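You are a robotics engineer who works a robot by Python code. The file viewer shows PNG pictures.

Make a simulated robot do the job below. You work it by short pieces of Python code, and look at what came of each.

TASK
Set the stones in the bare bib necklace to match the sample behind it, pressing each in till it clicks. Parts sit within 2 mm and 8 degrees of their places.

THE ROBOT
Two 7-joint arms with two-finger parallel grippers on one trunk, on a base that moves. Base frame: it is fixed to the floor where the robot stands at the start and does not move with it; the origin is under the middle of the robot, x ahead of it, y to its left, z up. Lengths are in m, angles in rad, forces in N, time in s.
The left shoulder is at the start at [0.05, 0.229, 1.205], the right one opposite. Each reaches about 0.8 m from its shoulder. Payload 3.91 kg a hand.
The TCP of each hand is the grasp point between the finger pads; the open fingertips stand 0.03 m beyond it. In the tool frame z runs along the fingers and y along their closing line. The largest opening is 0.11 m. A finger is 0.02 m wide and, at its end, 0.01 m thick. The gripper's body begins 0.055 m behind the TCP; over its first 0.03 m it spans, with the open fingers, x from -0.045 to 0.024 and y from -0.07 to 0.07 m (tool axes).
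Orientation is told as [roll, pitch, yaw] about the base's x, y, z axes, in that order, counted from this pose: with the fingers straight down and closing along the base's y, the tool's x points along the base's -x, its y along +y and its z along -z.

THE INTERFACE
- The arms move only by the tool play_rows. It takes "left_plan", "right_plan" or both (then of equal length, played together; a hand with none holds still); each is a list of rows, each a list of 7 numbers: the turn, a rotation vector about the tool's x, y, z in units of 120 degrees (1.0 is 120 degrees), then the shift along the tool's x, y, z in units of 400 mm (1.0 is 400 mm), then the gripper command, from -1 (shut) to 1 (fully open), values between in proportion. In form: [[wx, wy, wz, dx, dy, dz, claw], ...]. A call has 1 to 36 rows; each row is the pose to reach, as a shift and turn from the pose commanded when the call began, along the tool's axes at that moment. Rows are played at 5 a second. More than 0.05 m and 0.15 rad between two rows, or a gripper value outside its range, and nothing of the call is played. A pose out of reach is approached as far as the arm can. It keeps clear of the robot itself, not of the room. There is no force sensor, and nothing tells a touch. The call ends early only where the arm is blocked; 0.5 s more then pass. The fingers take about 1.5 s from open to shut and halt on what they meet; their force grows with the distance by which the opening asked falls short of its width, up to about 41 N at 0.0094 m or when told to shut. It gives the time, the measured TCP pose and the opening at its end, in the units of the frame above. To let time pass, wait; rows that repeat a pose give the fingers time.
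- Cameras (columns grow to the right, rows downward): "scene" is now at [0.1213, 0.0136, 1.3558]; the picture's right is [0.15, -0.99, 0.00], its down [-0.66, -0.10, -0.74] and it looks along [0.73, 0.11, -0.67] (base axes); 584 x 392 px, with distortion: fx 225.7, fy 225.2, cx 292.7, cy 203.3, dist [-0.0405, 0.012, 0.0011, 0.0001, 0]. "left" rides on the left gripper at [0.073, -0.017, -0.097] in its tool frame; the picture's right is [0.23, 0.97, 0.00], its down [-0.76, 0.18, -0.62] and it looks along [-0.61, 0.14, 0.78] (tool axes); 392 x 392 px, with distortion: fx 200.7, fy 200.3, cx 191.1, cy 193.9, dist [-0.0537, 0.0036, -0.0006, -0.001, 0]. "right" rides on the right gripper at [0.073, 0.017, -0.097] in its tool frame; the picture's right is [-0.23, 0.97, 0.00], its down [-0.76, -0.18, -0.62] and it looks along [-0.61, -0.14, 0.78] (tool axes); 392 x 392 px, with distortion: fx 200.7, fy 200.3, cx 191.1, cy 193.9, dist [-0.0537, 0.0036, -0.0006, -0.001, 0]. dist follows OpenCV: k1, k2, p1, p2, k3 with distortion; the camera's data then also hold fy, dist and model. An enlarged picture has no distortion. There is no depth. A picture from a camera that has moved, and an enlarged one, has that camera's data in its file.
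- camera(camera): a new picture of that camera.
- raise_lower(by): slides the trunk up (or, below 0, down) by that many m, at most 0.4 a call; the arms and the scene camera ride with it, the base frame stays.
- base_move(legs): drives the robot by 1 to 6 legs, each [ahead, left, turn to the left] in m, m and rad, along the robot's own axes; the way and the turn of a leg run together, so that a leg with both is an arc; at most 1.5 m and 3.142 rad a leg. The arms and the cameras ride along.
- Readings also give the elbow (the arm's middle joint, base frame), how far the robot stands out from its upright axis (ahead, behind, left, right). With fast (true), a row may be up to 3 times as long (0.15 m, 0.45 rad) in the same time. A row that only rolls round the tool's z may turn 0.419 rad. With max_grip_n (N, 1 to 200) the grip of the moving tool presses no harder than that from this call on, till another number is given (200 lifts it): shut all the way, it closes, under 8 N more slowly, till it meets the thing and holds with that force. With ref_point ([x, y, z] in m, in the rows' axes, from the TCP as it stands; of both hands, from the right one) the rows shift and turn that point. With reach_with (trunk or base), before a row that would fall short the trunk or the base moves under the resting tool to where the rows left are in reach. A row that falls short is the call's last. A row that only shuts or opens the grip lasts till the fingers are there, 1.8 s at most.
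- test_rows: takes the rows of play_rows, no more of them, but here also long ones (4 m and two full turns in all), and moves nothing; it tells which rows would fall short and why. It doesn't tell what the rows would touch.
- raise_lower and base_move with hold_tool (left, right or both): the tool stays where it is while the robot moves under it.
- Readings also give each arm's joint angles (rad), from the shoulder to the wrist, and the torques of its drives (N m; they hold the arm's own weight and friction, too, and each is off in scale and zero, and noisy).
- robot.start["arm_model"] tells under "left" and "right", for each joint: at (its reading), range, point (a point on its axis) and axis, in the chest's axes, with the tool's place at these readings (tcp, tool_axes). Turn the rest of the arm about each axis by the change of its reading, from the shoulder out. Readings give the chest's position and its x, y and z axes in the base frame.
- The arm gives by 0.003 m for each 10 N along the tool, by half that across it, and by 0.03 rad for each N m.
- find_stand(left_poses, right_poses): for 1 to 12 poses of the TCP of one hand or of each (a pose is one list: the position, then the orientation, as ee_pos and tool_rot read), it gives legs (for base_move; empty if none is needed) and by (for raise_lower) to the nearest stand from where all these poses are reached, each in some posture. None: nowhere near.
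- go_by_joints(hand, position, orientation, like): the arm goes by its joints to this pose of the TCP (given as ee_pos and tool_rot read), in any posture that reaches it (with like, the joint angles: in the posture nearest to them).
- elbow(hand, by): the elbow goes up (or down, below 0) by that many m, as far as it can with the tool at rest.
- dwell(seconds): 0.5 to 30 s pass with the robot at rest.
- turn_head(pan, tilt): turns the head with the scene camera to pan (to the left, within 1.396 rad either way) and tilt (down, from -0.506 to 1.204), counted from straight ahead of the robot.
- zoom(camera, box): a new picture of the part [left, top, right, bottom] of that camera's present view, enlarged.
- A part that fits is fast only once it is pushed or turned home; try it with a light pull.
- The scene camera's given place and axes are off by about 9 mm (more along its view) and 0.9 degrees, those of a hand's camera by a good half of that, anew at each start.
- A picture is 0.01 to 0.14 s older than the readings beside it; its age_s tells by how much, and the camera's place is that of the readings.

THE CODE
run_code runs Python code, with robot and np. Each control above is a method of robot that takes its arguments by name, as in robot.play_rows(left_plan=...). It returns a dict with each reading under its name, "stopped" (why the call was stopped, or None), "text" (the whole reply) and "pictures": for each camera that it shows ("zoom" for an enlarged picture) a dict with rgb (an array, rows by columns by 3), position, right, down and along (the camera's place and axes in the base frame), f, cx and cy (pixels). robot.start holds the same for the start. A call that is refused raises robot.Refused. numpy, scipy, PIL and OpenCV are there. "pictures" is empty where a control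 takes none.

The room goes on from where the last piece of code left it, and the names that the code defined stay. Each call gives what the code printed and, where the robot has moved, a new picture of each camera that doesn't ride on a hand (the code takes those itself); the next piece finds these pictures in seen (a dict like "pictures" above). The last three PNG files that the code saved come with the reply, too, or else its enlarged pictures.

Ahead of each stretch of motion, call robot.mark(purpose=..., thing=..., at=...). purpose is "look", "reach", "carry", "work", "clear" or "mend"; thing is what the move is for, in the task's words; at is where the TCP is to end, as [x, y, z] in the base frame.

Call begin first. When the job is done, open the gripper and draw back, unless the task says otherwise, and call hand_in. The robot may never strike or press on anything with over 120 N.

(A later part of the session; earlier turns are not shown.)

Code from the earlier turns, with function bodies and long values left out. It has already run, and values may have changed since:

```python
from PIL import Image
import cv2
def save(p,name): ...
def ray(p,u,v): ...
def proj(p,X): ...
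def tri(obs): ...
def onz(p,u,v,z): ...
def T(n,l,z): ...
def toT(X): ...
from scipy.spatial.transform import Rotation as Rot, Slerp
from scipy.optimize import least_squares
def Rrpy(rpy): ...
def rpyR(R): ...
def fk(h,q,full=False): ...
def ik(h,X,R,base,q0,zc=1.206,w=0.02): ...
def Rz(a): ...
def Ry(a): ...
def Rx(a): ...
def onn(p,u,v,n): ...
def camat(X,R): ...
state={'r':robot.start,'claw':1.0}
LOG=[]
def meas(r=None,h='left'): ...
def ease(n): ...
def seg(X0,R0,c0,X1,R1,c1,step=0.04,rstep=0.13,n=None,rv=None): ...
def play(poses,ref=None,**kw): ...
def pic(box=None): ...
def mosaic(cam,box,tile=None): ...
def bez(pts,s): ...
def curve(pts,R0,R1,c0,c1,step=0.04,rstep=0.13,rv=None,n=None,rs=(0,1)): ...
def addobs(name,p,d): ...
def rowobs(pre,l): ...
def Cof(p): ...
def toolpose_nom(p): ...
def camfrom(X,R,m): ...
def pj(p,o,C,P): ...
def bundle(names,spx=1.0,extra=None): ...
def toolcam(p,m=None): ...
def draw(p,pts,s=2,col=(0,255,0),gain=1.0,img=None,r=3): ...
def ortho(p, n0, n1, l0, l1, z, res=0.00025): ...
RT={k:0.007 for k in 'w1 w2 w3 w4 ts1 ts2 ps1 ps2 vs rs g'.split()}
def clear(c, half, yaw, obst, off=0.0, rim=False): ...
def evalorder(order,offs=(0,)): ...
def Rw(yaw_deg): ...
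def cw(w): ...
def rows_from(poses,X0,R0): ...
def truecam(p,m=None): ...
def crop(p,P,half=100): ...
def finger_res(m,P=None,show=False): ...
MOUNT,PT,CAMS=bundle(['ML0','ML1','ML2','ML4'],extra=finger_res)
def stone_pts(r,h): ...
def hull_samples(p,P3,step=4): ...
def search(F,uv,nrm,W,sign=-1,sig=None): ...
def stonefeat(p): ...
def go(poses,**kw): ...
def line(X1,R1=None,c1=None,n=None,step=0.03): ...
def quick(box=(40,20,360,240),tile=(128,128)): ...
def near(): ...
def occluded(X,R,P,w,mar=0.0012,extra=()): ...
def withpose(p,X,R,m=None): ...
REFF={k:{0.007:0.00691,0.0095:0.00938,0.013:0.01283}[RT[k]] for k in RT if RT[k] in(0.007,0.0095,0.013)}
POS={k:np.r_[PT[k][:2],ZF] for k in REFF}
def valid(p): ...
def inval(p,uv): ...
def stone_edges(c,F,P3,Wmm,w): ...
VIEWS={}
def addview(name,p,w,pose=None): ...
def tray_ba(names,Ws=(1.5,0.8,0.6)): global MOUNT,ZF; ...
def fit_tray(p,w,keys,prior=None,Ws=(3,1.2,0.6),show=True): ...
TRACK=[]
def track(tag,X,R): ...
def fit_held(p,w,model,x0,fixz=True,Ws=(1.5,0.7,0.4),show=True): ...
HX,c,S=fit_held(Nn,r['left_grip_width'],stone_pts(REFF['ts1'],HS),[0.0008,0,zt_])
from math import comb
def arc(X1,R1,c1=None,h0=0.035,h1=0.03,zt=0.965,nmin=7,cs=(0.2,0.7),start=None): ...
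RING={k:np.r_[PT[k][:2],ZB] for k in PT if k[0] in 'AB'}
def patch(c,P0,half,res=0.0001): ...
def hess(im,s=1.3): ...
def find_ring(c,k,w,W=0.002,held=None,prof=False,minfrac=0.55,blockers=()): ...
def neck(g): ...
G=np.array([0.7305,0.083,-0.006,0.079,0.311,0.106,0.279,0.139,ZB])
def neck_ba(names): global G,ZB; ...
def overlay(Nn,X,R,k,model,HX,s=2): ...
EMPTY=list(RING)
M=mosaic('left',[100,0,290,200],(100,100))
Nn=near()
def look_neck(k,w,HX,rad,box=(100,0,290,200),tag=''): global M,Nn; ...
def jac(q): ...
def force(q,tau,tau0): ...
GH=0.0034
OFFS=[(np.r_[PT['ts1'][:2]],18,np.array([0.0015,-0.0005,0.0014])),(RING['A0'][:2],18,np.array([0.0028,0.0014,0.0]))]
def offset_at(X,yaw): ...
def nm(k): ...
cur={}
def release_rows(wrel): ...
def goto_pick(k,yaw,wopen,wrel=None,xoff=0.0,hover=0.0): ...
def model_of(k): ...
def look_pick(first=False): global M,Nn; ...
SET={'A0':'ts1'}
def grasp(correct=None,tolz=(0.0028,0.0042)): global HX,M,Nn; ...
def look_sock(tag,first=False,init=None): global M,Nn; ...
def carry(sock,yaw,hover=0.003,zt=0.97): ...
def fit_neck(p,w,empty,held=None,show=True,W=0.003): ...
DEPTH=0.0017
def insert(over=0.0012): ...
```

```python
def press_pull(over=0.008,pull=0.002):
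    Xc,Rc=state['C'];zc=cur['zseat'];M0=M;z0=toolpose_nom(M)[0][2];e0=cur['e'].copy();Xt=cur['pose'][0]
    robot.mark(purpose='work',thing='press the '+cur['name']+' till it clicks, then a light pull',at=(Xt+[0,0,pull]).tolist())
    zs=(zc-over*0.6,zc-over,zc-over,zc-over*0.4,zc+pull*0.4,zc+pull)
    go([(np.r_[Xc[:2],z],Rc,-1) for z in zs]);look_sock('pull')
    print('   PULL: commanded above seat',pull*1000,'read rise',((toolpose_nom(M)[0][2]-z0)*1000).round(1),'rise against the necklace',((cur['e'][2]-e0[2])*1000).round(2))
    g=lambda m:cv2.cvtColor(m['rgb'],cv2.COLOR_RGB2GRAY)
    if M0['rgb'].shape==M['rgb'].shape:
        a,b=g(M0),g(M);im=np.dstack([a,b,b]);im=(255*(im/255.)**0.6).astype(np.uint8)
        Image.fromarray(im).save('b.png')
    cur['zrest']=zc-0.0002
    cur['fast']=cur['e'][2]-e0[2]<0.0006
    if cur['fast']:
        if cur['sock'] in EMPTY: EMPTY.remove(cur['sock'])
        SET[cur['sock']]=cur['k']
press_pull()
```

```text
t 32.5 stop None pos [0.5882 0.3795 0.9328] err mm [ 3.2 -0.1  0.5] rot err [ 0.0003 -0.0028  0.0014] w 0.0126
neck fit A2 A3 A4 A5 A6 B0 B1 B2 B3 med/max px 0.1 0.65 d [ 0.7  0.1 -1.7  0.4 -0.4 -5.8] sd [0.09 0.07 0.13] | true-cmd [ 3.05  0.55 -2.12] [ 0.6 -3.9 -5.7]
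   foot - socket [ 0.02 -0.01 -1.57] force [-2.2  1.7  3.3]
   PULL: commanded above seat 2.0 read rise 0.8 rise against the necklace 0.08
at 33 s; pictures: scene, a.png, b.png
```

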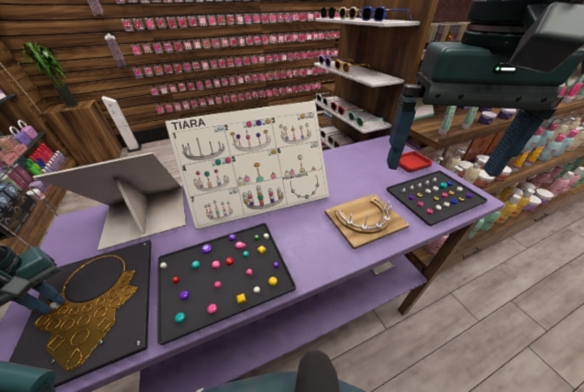

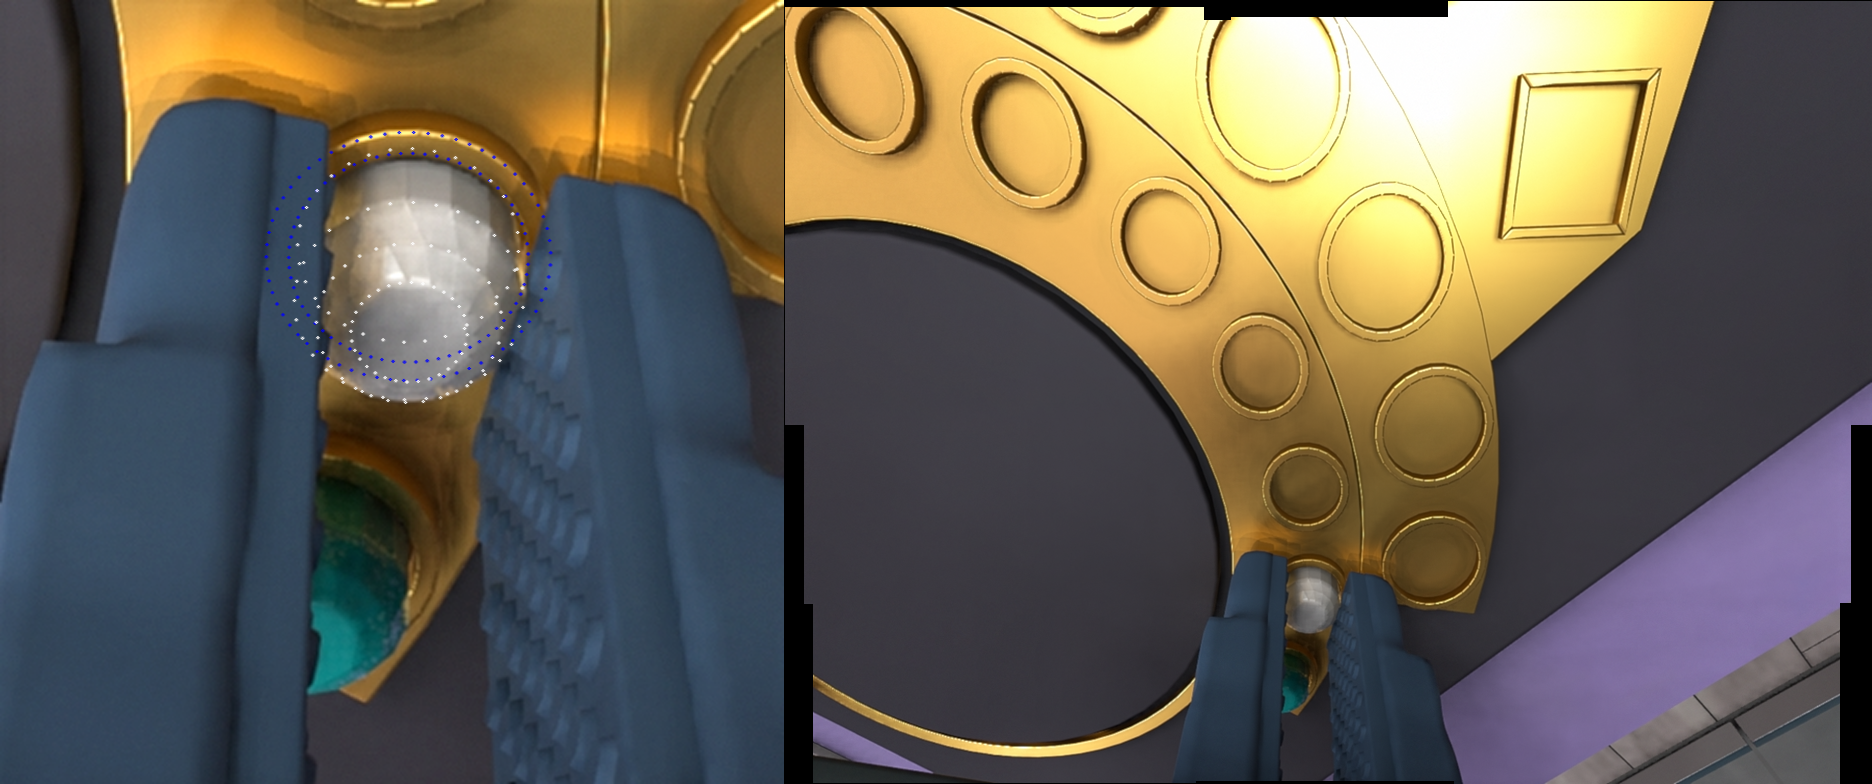

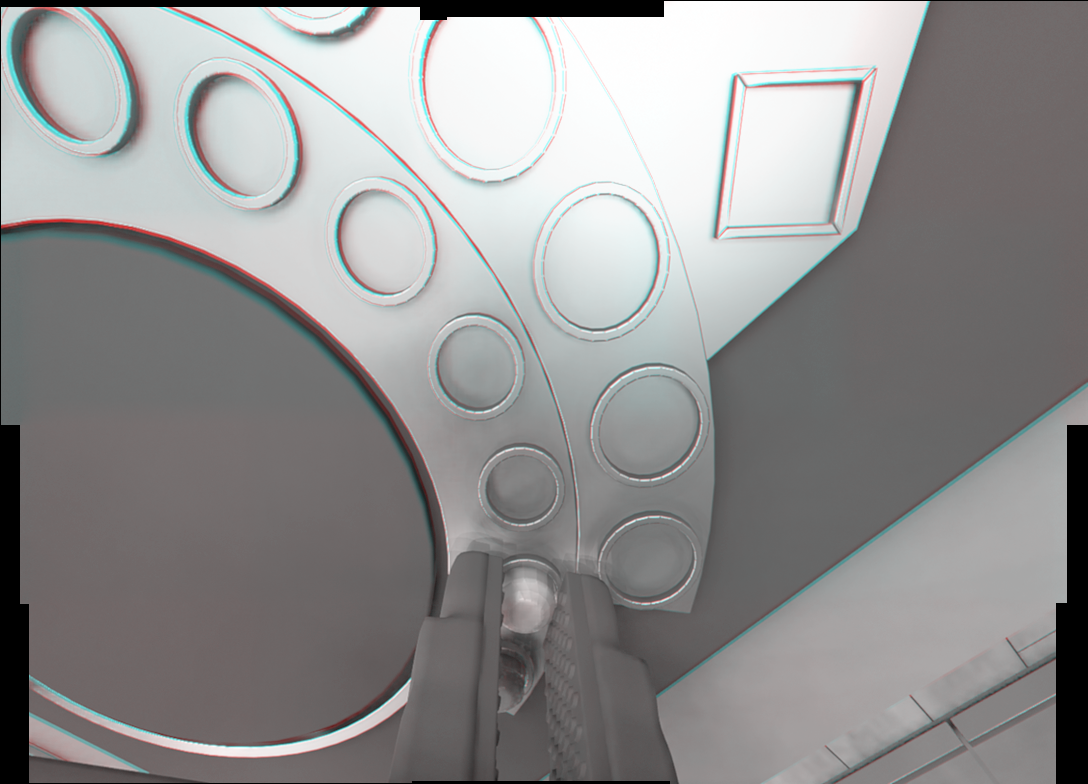

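```python
OFFS[0]=(OFFS[0][0],18,np.array([0.0017,-0.0003,0.0002]))
X,R=goto_pick('ps1',35,0.022,wrel=0.022)
f_=cur['foot']
if abs(f_[1])<0.0035 and abs(f_[0])<0.005 and 0.031<f_[2]<0.037: grasp()
```

```text
t 33.2 stop None pos [0.587  0.3813 0.9315] err mm [2.  1.7 1.4] rot err [ 0.0006 -0.0056  0.0014] w 0.0224
t 36.4 stop None pos [0.6231 0.0455 0.918 ] err mm [0.8 1.2 1.2] rot err [ 0.0016 -0.0047 -0.0039] w 0.0224
tray fit: stones 9 med px 0.31 d [-0.1 -1.2 -1.   0.5  0.1 -0.6] sd [0.03 0.05 0.05] | true-cmd [0.18 0.42 0.16] [ 2.4 -4.6 -4.7]
   foot in tool frame [-0.18 -1.56 33.43]
t 37.2 stop None pos [0.6231 0.0455 0.918 ] err mm [0.8 1.2 1.2] rot err [ 0.0016 -0.0047  0.0041] w 0.012
tray fit: stones 9 med px 0.32 d [ 0.9 -0.4 -0.2  0.5 -0.7 -0.8] sd [0.03 0.05 0.05] | true-cmd [0.16 0.4  0.19] [ 1.7 -4.8  3.9]
held [-0.32  0.18 33.45] n 81 med px 0.25
at 37 s; pictures: scene, a.png
```

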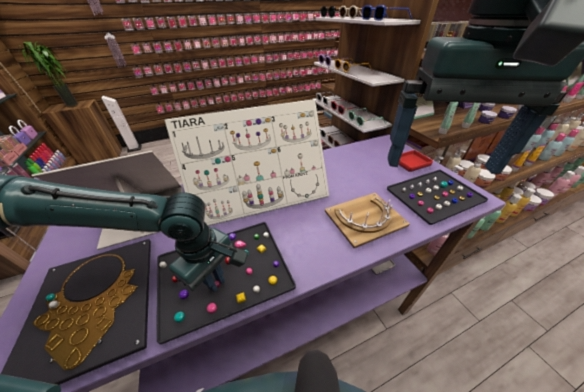

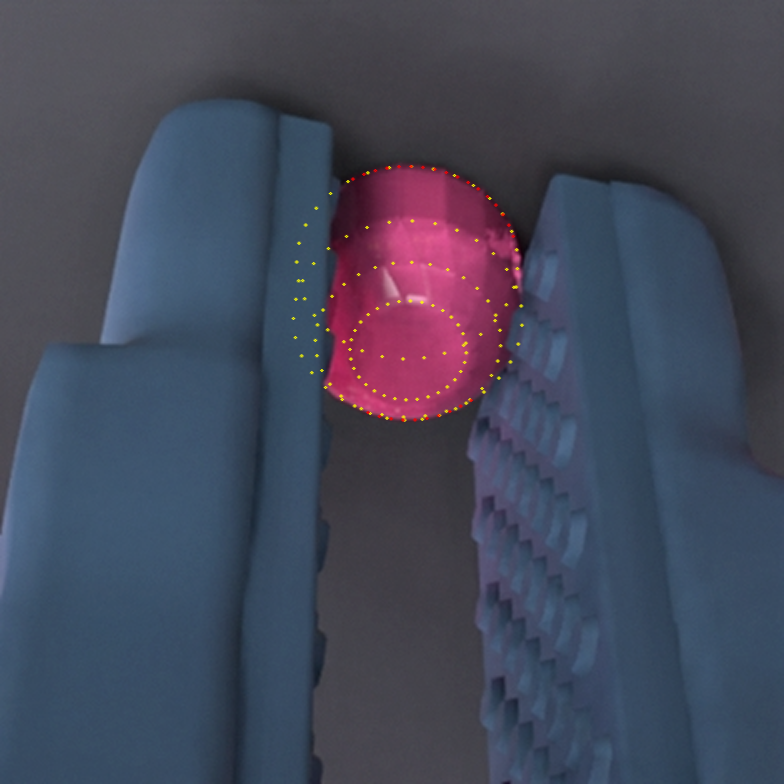

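```python
import shutil
def place(sock,yaw,**kw):
    carry(sock,yaw,**kw);e=cur['e'];shutil.copy('a.png','h.png')
    if np.linalg.norm(e[:2])<0.0022 and e[2]>0.001:
        insert();e=cur['e']
        if e[2]<-0.0012 and np.linalg.norm(e[:2])<0.0006: press_pull(pull=0.0025)
        else: print('NOT IN THE SOCKET')
    else: print('LARGE OFFSET')
place('A2',48)
```

```text
t 40.2 stop None pos [0.5772 0.3579 0.9354] err mm [2.4 1.3 1.1] rot err [-0.0022 -0.0056 -0.0018] w 0.0119
neck fit A3 A4 A5 A6 A7 B1 B2 B3 B4 BIG med/max px 0.24 0.7 d [ 1.5 -0.5 -1.   0.2  5.3 -3.5] sd [0.11 0.08 0.13] | true-cmd [ 2.4   0.92 -0.89] [-2.2  0.9 -5.8]
   foot - socket [-0.57  0.2   2.3 ] force [0. 0. 0.]
t 41.3 stop None pos [0.5762 0.3573 0.931 ] err mm [0.9 0.9 1.9] rot err [-0.0018 -0.0047 -0.0008] w 0.0119
neck fit A3 A4 A5 A6 A7 B1 B2 B3 B4 BIG med/max px 0.25 0.8 d [ 1.5  0.2 -1.8  0.1  6.4 -2.9] sd [0.11 0.07 0.13] | true-cmd [2.36 0.69 0.53] [-1.4  1.9 -4.3]
   foot - socket [-0.07 -0.21 -1.48] force [ 0.7 -0.1 -3.6]
t 42.8 stop None pos [0.5774 0.3557 0.9326] err mm [ 2.1 -0.7 -0.2] rot err [-0.0022 -0.0056 -0.0008] w 0.0119
neck fit A3 A4 A5 A6 A7 B1 B2 B3 B4 BIG med/max px 0.23 1.55 d [ 1.6  0.9 -2.7 -6.4  3.8 -3.8] sd [0.11 0.11 0.17] | true-cmd [ 2.28  0.92 -2.86] [-7.6 -0.8 -4.9]
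   foot - socket [-0.06 -0.18 -1.17] force [-3.   0.1  5.2]
   PULL: commanded above seat 2.5 read rise 1.2 rise against the necklace 0.31
at 43 s; pictures: scene, h.png, a.png, b.png
```

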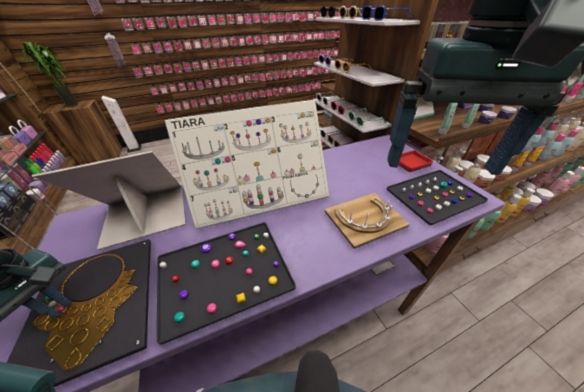

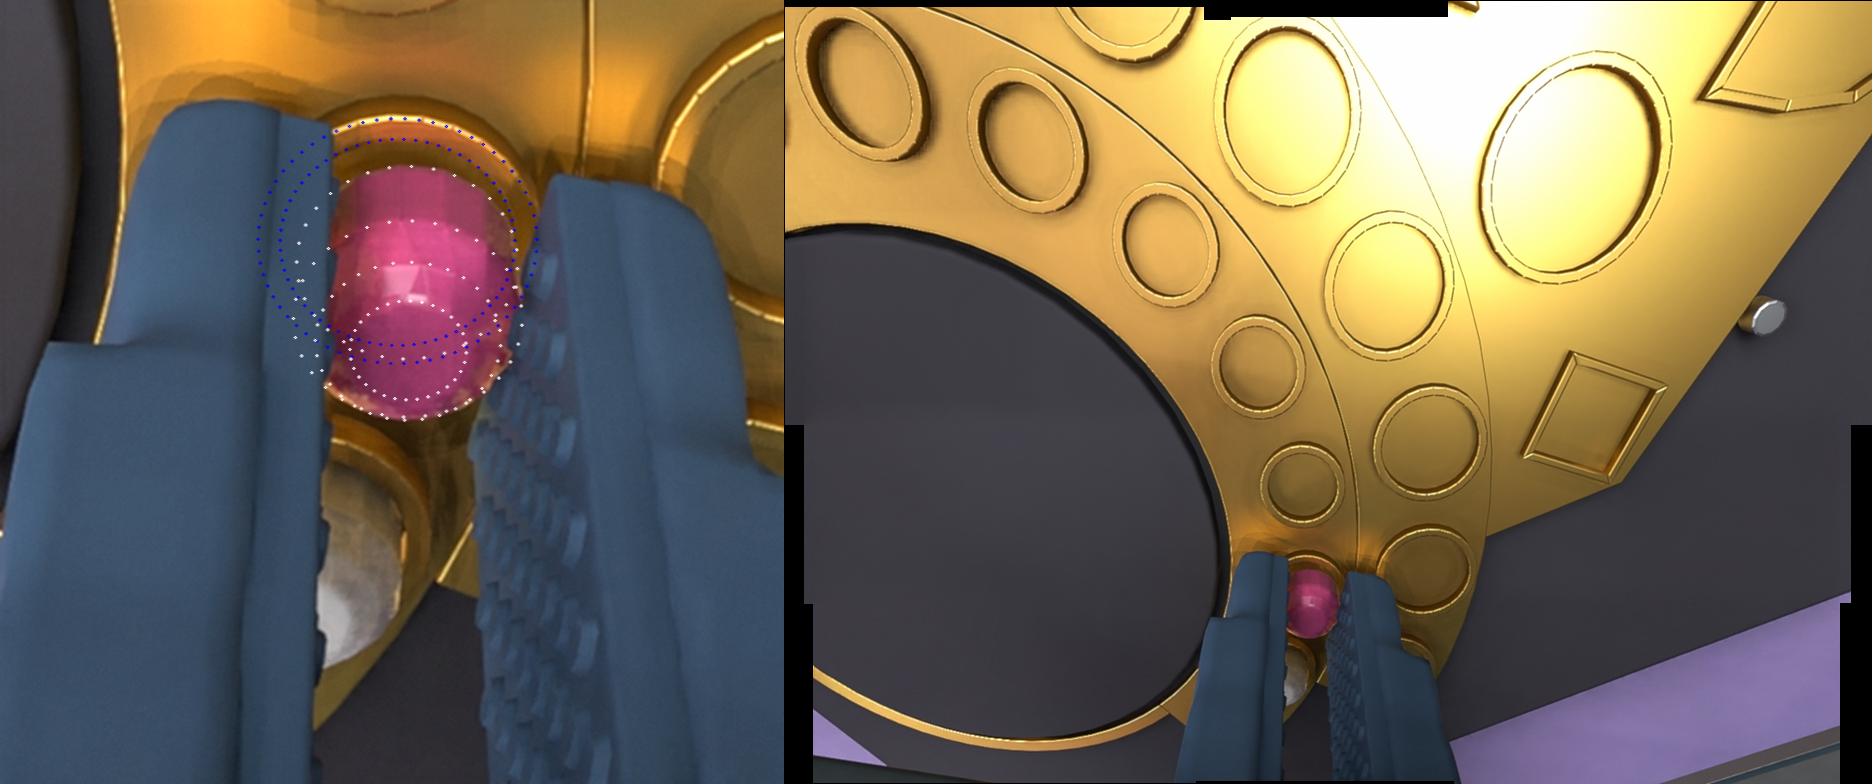

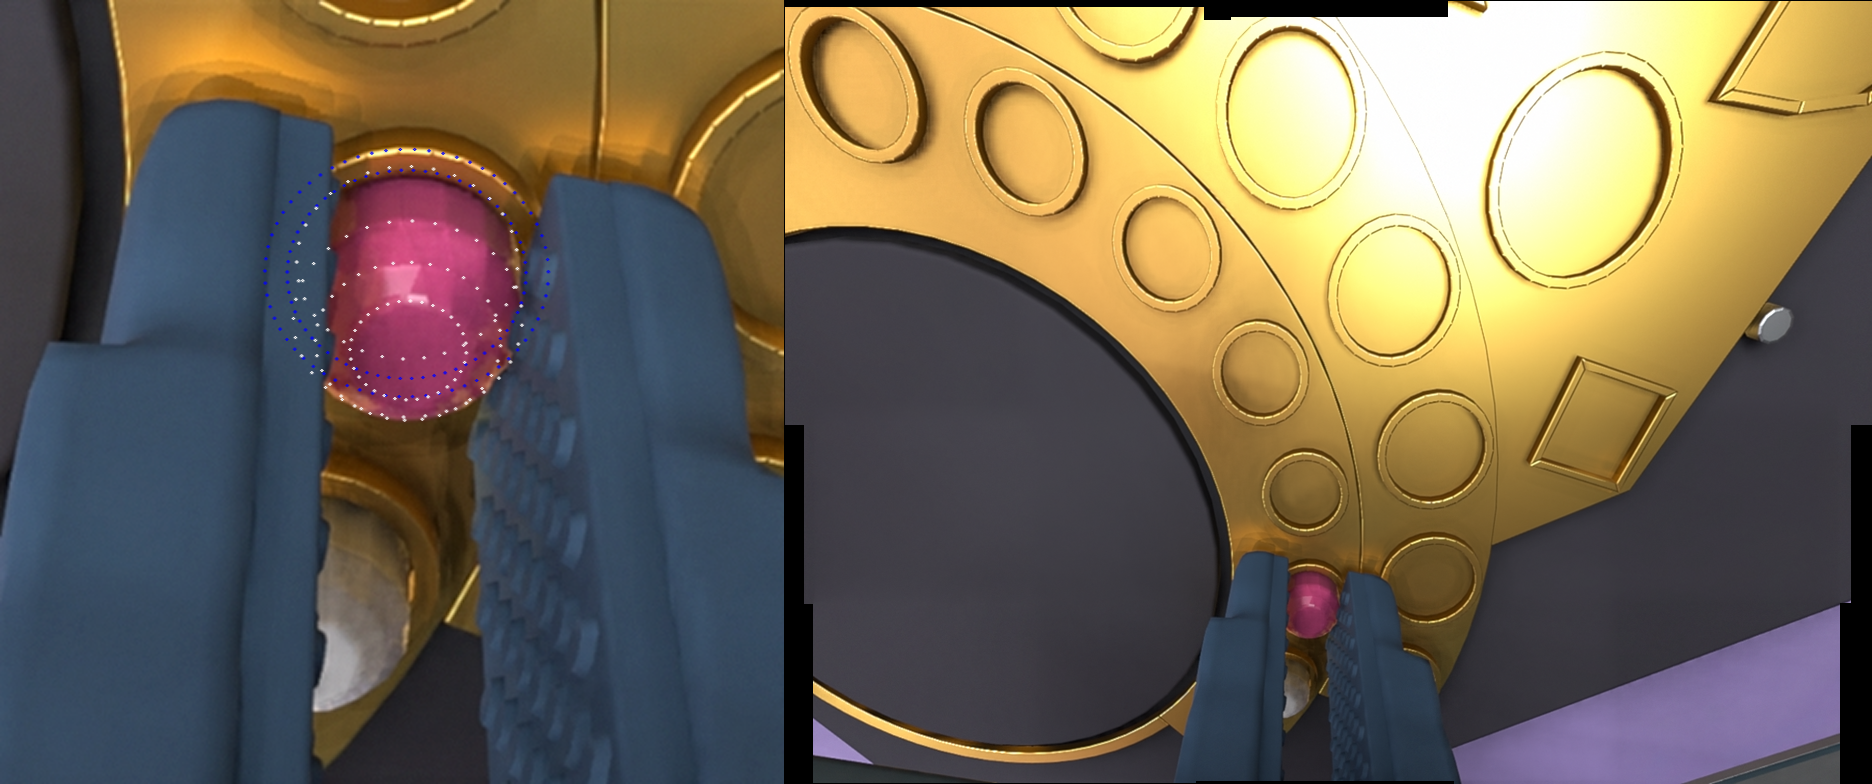

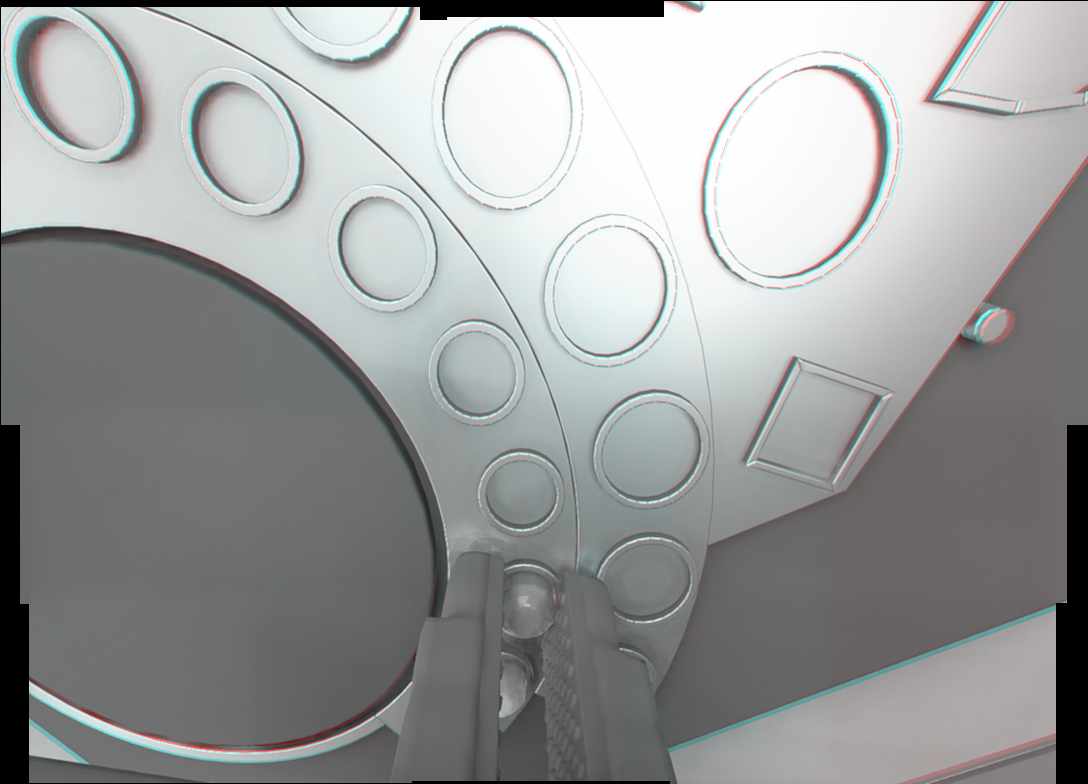

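```python
ims=[]
for n_ in ('ML1','ML2','ML4'):
    V=VIEWS[n_];c=withpose(V['p'],*V['pose'])
    row=[]
    for (n0,l0) in ((0.68,-0.09),(0.665,-0.355),(0.70,-0.265)):
        o=ortho(c,n0,n0+0.05-1e-6,l0,l0+0.05-1e-6,0.889,0.000125);o=(255*(o/255.)**0.55).astype(np.uint8);row.append(o[:400,:400])
    ims.append(np.hstack(row))
Image.fromarray(np.vstack(ims[:2])).save('a.png')
print({k:toT(POS[k]) for k in ('w1','w4','v2','g','vs','w3')})
print([toT(VIEWS[n_]['pose'][0]) for n_ in ('ML1','ML2','ML4')])
V=VIEWS['ML4'];c=withpose(V['p'],*V['pose']);o=ortho(c,0.51,0.63,-0.09,-0.02,0.889,0.000125);Image.fromarray((255*(o/255.)**0.55).astype(np.uint8)).save('b.png')
print([(t['tag'],t['q'][6]) for t in TRACK if t['tag'].startswith('pick')])
```

```text
{'w1': array([ 0.7051, -0.0646,  0.8835]), 'w4': array([ 0.6899, -0.327 ,  0.8835]), 'v2': array([ 0.7233, -0.2416,  0.8835]), 'g': array([ 0.6946, -0.3018,  0.8835]), 'vs': array([ 0.5933, -0.3198,  0.8835]), 'w3': array([ 0.5505, -0.2574,  0.8835])}
[array([0.563 , 0.1596, 1.2238]), array([ 0.7696, -0.1345,  1.2232]), array([ 0.6374, -0.1232,  0.9358])]
[('pickw2', 1.44), ('pickps1', 2.4)]
at 43 s; pictures: a.png, b.png
```

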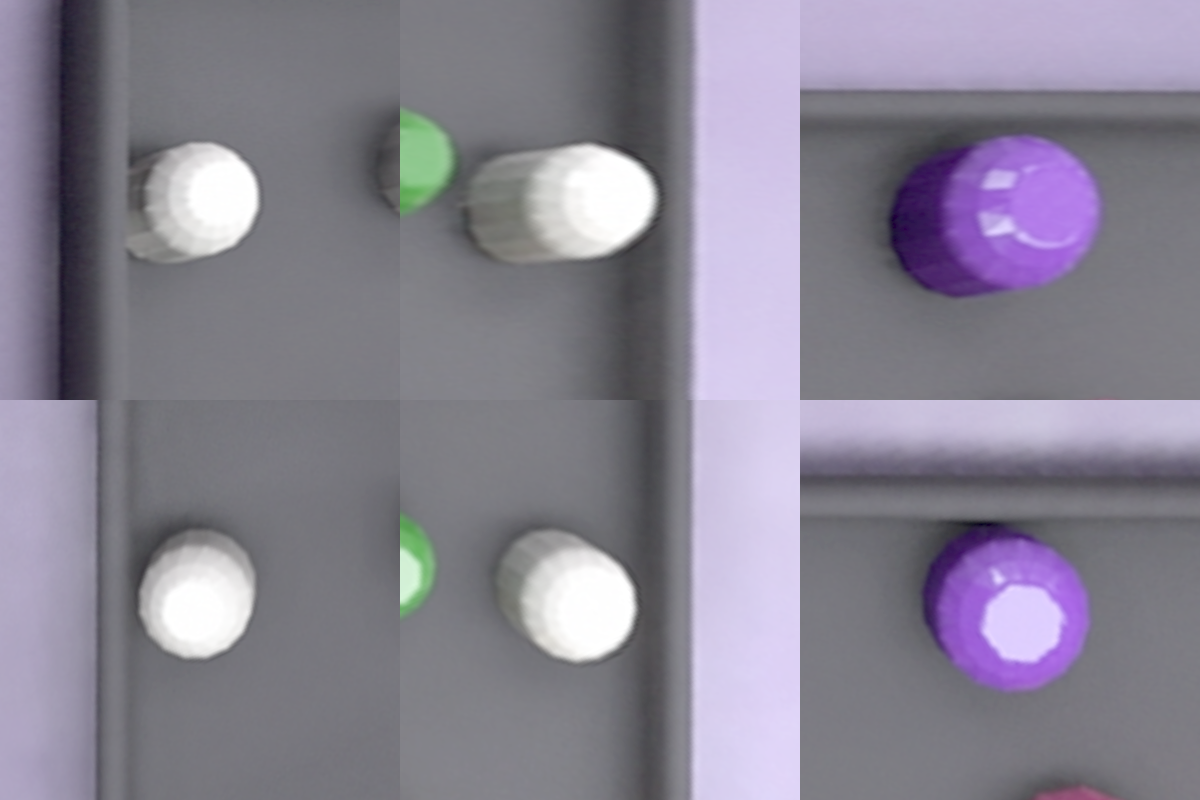

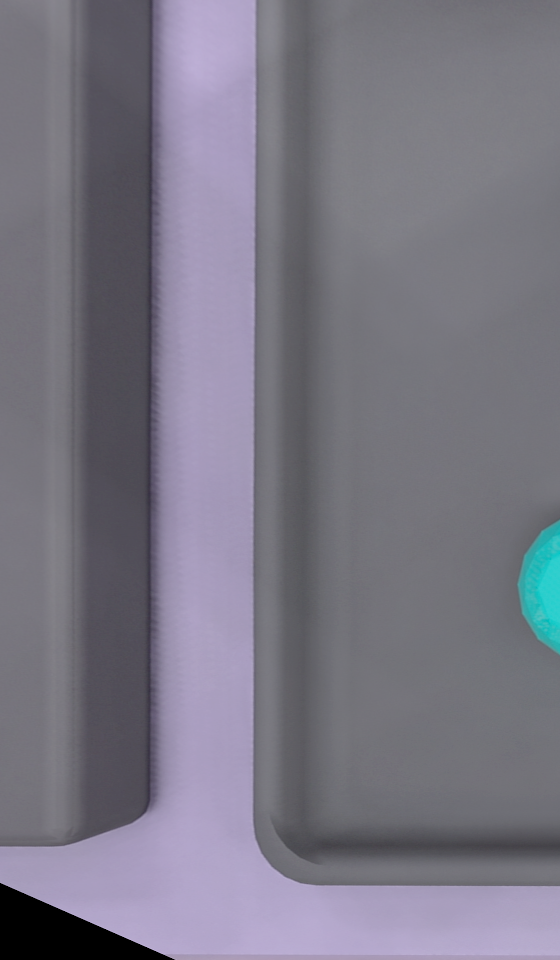

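```python
X,R=goto_pick('w1',90,0.022,wrel=0.022,xoff=-0.004,hover=0.006)
print(state['r']['left_joint angles'],toT(X))
```

```text
t 43.5 stop None pos [0.5765 0.3566 0.9303] err mm [1.2 0.2 0.2] rot err [-0.0018 -0.0047 -0.0008] w 0.0218
t 46.1 stop None pos [0.6842 0.185  0.9221] err mm [ 2.2 -0.4 -0.9] rot err [-0.0011  0.0028  0.0002] w 0.0218
tray fit: stones 7 med px 0.33 d [ 0.1  0.6 -0.4 -2.5  1.2  3.3] sd [0.05 0.07 0.11] | true-cmd [ 1.5   0.19 -1.59] [-2.7  4.   3.2]
   foot in tool frame [-3.93 -0.33 37.88]
[1.693, 1.323, -2.03, 1.962, 1.466, -1.246, 2.784] [ 0.7049 -0.0685  0.9214]
at 46 s; pictures: scene, a.png
```

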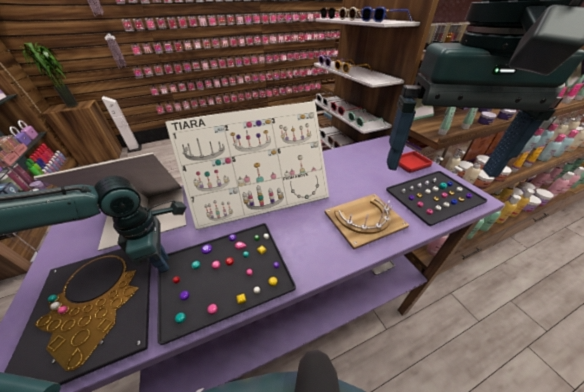

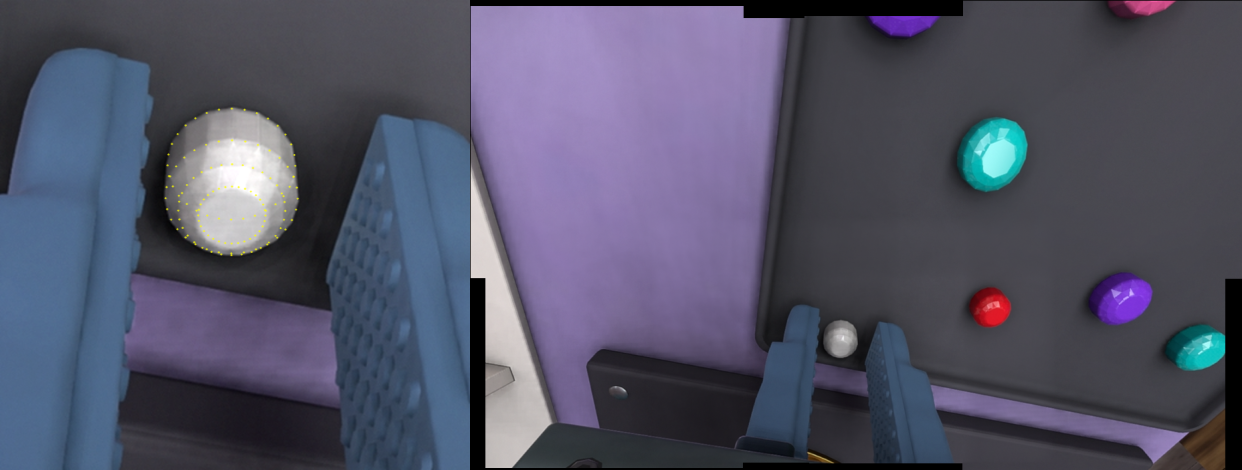

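```python
def grasp(correct=None,tolz=(0.0027,0.0042),toly=0.002):
    global M,Nn,HX
    k=cur['k'];f_=cur['foot'];X,R=cur['pose'];Xc,Rc=state['C']
    d=f_-np.array([cur['xoff'],0,0.03+GH])
    need=not(tolz[0]<f_[2]-0.03<tolz[1]) or abs(d[1])>toly or abs(d[0])>0.0018
    need=need if correct is None else correct
    robot.mark(purpose='reach',thing=cur['name'],at=(X+R@d*need).tolist())
    if need: go(line(Xc+R@d,n=1 if np.linalg.norm(d)<0.003 else 2))
    r=go([(*state['C'],-1)]);w=r['left_grip_width'];cur['w']=w
    M=mosaic('left',[10,10,382,235],(128,128));X,R=fit_tray(M,w,[j for j in POS if j!=k and j in REFF]);track('closed'+k,X,R)
    Nn=near();f0=R.T@(POS[k]-X);cur['pose']=(X,R)
    if k not in REFF: cur['foot']=f0;return
    HX,c,S=fit_held(Nn,w,model_of(k),[f0[0],0,f0[2]]);cur['HX']=HX;cur['tau0']=r['left_joint torques']
    im=draw(c,(model_of(k)*[1,1,-1]+HX)[::2],s=2,gain=1.2,r=1,col=(255,255,0));Image.fromarray(draw(c,S[::3],s=2,img=im,r=1,col=(255,0,0))).save('g.png')
grasp()
```

```text
t 46.7 stop None pos [0.6838 0.1867 0.9191] err mm [1.5 1.2 0.6] rot err [-0.0004  0.0009  0.0002] w 0.0218
t 47.3 stop None pos [0.6838 0.1868 0.919 ] err mm [1.5 1.3 0.5] rot err [-0.0004  0.0009  0.0002] w 0.0122
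tray fit: stones 6 med px 0.39 d [ 0.4 -0.2 -0.5 -1.3  2.2  3.2] sd [0.05 0.07 0.16] | true-cmd [1.33 1.13 0.7 ] [-0.6  3.4  2.5]
held [-3.19  0.04 35.69] n 81 med px 0.23
at 47 s; pictures: scene, g.png
```

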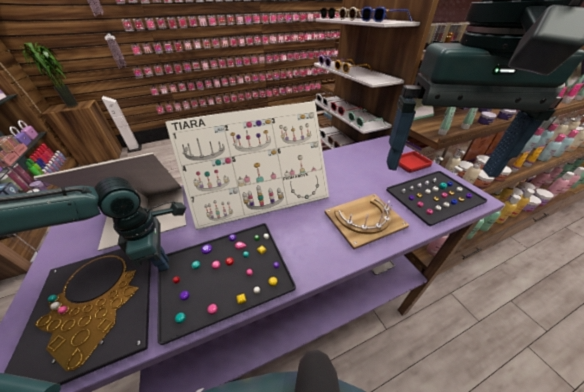

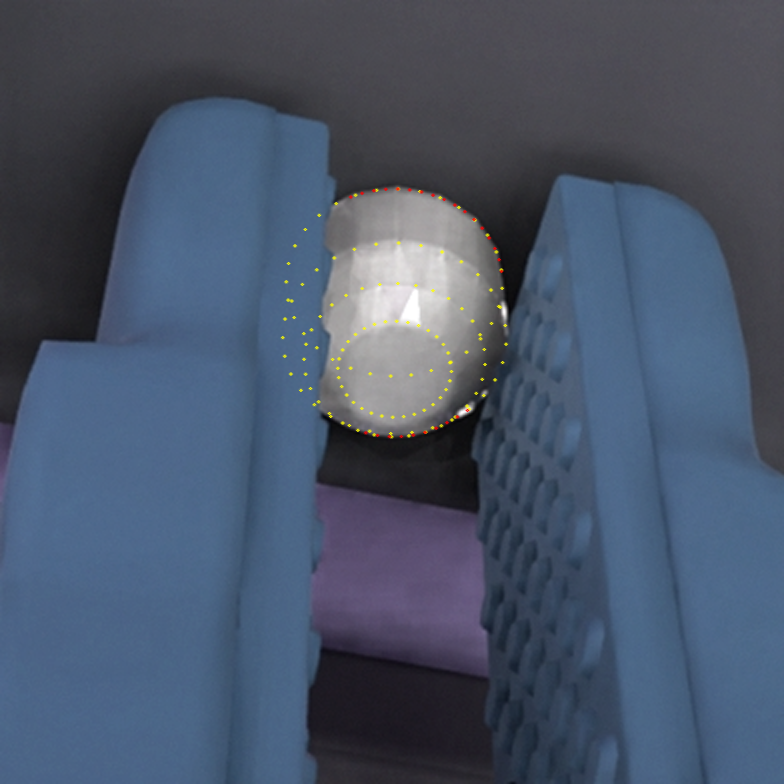

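```python
a,b=TRACK[-2],TRACK[-1]
print(a['tag'],a['tau'],b['tag'],b['tau'],LOG[-2][3]['left_joint torques'],force(b['q'],b['tau'],a['tau']),force(b['q'],LOG[-2][3]['left_joint torques'],a['tau']))
for t in TRACK: print(t['tag'].ljust(10),((t['X']-t['C'][0])*1000).round(2),t['tau'])
for l in LOG[-12:]: print(l[3]['t'],l[3]['chest position'])
X,R=cur['pose'];print([toT(X+R@np.array([x,y,0.03])).round(4) for x in(-.01,.01) for y in(-.021,.021)])
z=robot.zoom(camera='scene',box=[140,235,190,285])
```

```text
pickw1 [8.64, -0.92, 6.28, 0.62, -0.03, 0.06, -0.1] closedw1 [7.83, -1.21, 5.69, 0.15, -0.02, 0.05, -0.07] [7.63, -0.7, 5.6, 0.03, -0.02, 0.11, -0.11] [ 1.1548 -0.2209 -3.4841] [ 0.8663  0.602  -3.4237]
g1         [ 1.91 -0.49  1.33] [7.7, -0.97, 5.52, 0.19, 0.08, 0.1, -0.03]
g2         [ 2.05 -0.56  1.44] [8.08, -0.78, 5.25, 0.75, -0.04, 0.15, -0.02]
closed     [ 0.92 -0.48  1.42] [8.35, -1.0, 5.6, 0.45, 0.03, 0.09, -0.08]
hoverA0    [2.97 1.51 0.3 ] [1.71, -3.2, 6.5, 0.43, -0.05, 0.08, 0.0]
lowA0      [ 2.54  1.31 -0.7 ] [1.05, -2.61, 5.88, 0.19, 0.04, -0.02, -0.06]
touchA0    [2.52 1.21 1.13] [0.29, -3.27, 4.61, 0.21, 0.17, 0.31, -0.07]
pressA0    [2.51 1.09 7.64] [-1.76, -3.91, 0.79, 0.2, 0.35, 1.03, -0.02]
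pullA0     [ 2.57  1.29 -2.15] [1.54, -3.18, 6.25, 0.43, 0.01, 0.1, -0.05]
pickw2     [ 1.7   0.02 -0.19] [9.69, -1.03, 5.74, 0.11, -0.01, 0.12, -0.08]
closedw2   [1.99 0.47 0.47] [8.74, -1.03, 5.82, -0.11, 0.03, 0.11, -0.09]
hoverA1    [ 3.    0.45 -0.25] [0.26, -4.01, 5.95, 0.37, -0.02, 0.03, -0.06]
touchA1    [3.08 0.38 1.01] [-0.6, -3.6, 4.24, -0.37, -0.04, 0.17, -0.11]
pullA1     [ 3.05  0.55 -2.12] [0.79, -2.64, 6.22, 0.08, -0.28, -0.2, -0.05]
pickps1    [0.18 0.42 0.16] [9.49, -0.43, 5.13, 0.27, -0.03, 0.13, -0.09]
closedps1  [0.16 0.4  0.19] [9.64, -1.2, 5.27, 0.34, -0.01, 0.07, -0.05]
hoverA2    [ 2.4   0.92 -0.89] [0.58, -4.26, 5.84, 0.53, 0.04, 0.18, -0.02]
touchA2    [2.36 0.69 0.53] [0.05, -4.18, 5.02, 0.32, 0.1, 0.37, -0.08]
pullA2     [ 2.28  0.92 -2.86] [0.63, -3.46, 6.63, 1.18, -0.06, -0.03, -0.01]
pickw1     [ 1.5   0.19 -1.59] [8.64, -0.92, 6.28, 0.62, -0.03, 0.06, -0.1]
closedw1   [1.33 1.13 0.7 ] [7.83, -1.21, 5.69, 0.15, -0.02, 0.05, -0.07]
31.0 [0.2357, -0.1006, 1.2076]
32.5 [0.236, -0.1003, 1.2073]
33.2 [0.2358, -0.1002, 1.2075]
36.4 [0.2366, -0.1006, 1.2025]
37.2 [0.2366, -0.1006, 1.2025]
40.2 [0.2364, -0.1004, 1.2073]
41.3 [0.2356, -0.101, 1.2024]
42.8 [0.2358, -0.101, 1.2022]
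43.5 [0.2357, -0.101, 1.2023]
46.1 [0.2368, -0.1004, 1.2072]
46.7 [0.2369, -0.1003, 1.2071]
47.3 [0.2368, -0.1003, 1.2072]
[array([ 0.7263, -0.0575,  0.8891]), array([ 0.6843, -0.0576,  0.8893]), array([ 0.7263, -0.0775,  0.8891]), array([ 0.6843, -0.0776,  0.8893])]
at 47 s; pictures: 402_zoom.png
```

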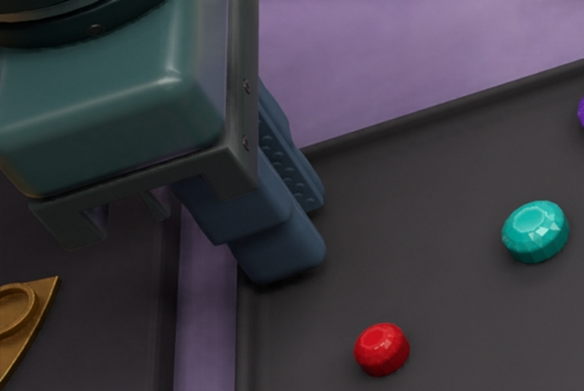

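```python
X,R=cur['pose'];Xc,Rc=state['C'];d=R@np.array([0.0005,0,0.0023])
robot.mark(purpose='mend',thing='small white stone, gripped too high',at=(X+d).tolist())
go([(Xc,Rc,cw(0.019)),(Xc+d,Rc,cw(0.019))])
X,R=look_pick()
```

```text
t 48.2 stop None pos [0.6832 0.1858 0.9176] err mm [0.7 0.8 1.4] rot err [-0.0004  0.0009  0.0002] w 0.0192
tray fit: stones 7 med px 0.43 d [ 0.8  0.2 -0.7 -1.6  2.5  4.2] sd [0.05 0.06 0.1 ] | true-cmd [1.11 0.67 0.83] [-1.7  3.6  2.5]
   foot in tool frame [-3.89 -0.17 33.53]
at 48 s; pictures: scene, a.png
```

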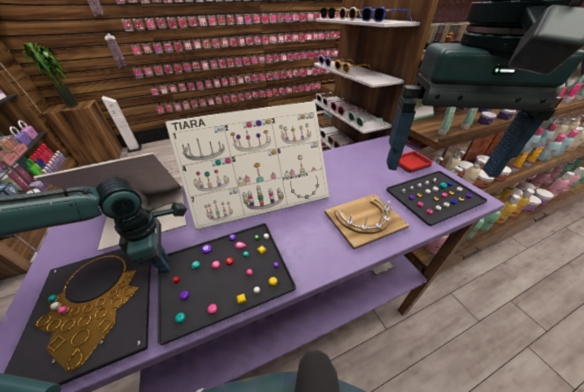

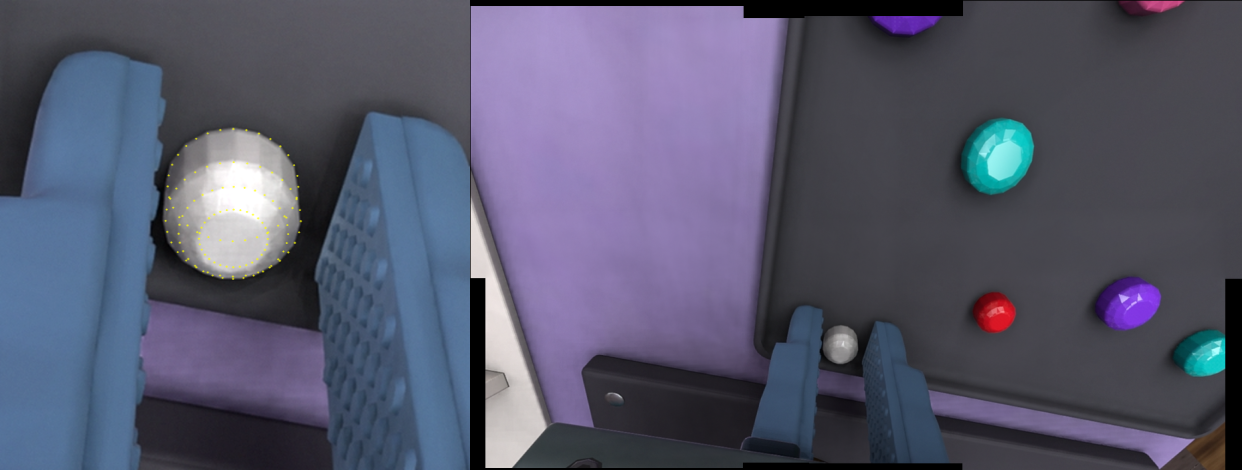

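```python
def arc(X1,R1,c1=None,h0=0.035,h1=0.03,zt=0.965,nmin=7,cs=(0.2,0.7)):
    X0,R0=state['C'];c0=state['claw'];c1=c0 if c1 is None else c1
    rv=Rot.from_matrix(R1@R0.T).as_rotvec();D=np.linalg.norm((X1-X0)[:2])
    n=int(max(nmin,np.ceil(D*1.875/0.046),np.ceil(np.linalg.norm(rv)*1.875/0.146)))
    zs=[X0[2],X0[2]+h0,zt,zt,X1[2]+h1,X1[2]];out=[]
    for s in np.r_[np.arange(1,n)/n,1-0.25/n,1]:
        B=np.array([comb(5,i)*s**i*(1-s)**(5-i) for i in range(6)]);u=B[3:].sum()
        X=X0+(X1-X0)*u;X[2]=B@zs
        out.append((X,Rot.from_rotvec(rv*u).as_matrix()@R0,c0+(c1-c0)*np.clip((s-cs[0])/(cs[1]-cs[0]),0,1)))
    return out
OFFS[-1]=(OFFS[-1][0],90,np.array([0.0013,0.0005,0.0]))
G[7]=0.138;RING.update(neck(G))
grasp(correct=False)
if 0.0326<cur['HX'][2]<0.0345: place('A3',74)
```

```text
t 48.8 stop None pos [0.6832 0.1858 0.9176] err mm [0.7 0.8 1.4] rot err [-0.0004  0.0009  0.0002] w 0.0126
tray fit: stones 6 med px 0.44 d [ 0.8  0.2 -0.6 -1.7  1.9  4.2] sd [0.05 0.07 0.16] | true-cmd [1.12 0.75 0.93] [-1.8  2.9  2.6]
held [-3.99  0.06 33.62] n 82 med px 0.27
t 50.9 stop None pos [0.5751 0.3291 0.9358] err mm [2.3 0.6 0.8] rot err [-0.003  -0.0003  0.0015] w 0.0126
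neck fit A4 A5 A6 A7 A8 B3 B4 B5 BIG med/max px 0.08 0.37 d [ 1.8 -0.4 -1.4  1.6  2.9 -2.7] sd [0.07 0.1  0.14] | true-cmd [ 3.    1.05 -1.05] [-1.4  4.3 -2. ]
   foot - socket [0.37 0.16 2.61] force [0. 0. 0.]
t 51.8 stop None pos [0.5746 0.3297 0.9317] err mm [2.2 1.3 2.2] rot err [-0.0028 -0.0022  0.0015] w 0.0126
neck fit A4 A5 A6 A7 A8 B3 B4 B5 BIG med/max px 0.06 0.35 d [ 1.3 -0.2 -1.8  1.9  3.1 -1.5] sd [0.06 0.09 0.14] | true-cmd [2.9  0.94 0.21] [-1.1  2.5 -1.4]
   foot - socket [-0.04 -0.1  -1.64] force [-1.   0.  -1.8]
t 53.3 stop None pos [0.575  0.3291 0.9333] err mm [2.6 0.7 0.1] rot err [-0.003  -0.0003  0.0015] w 0.0126
neck fit A4 A5 A6 A7 A8 B3 B4 B5 BIG med/max px 0.06 0.29 d [ 1.8 -0.2 -2.5  0.5  4.6 -2.5] sd [0.07 0.09 0.13] | true-cmd [ 3.01  1.   -3.28] [-3.1  5.  -1.5]
   foot - socket [-0.02 -0.1  -1.43] force [-2.3  0.3  4.3]
   PULL: commanded above seat 2.5 read rise 0.9 rise against the necklace 0.21
at 53 s; pictures: scene, h.png, a.png, b.png
```

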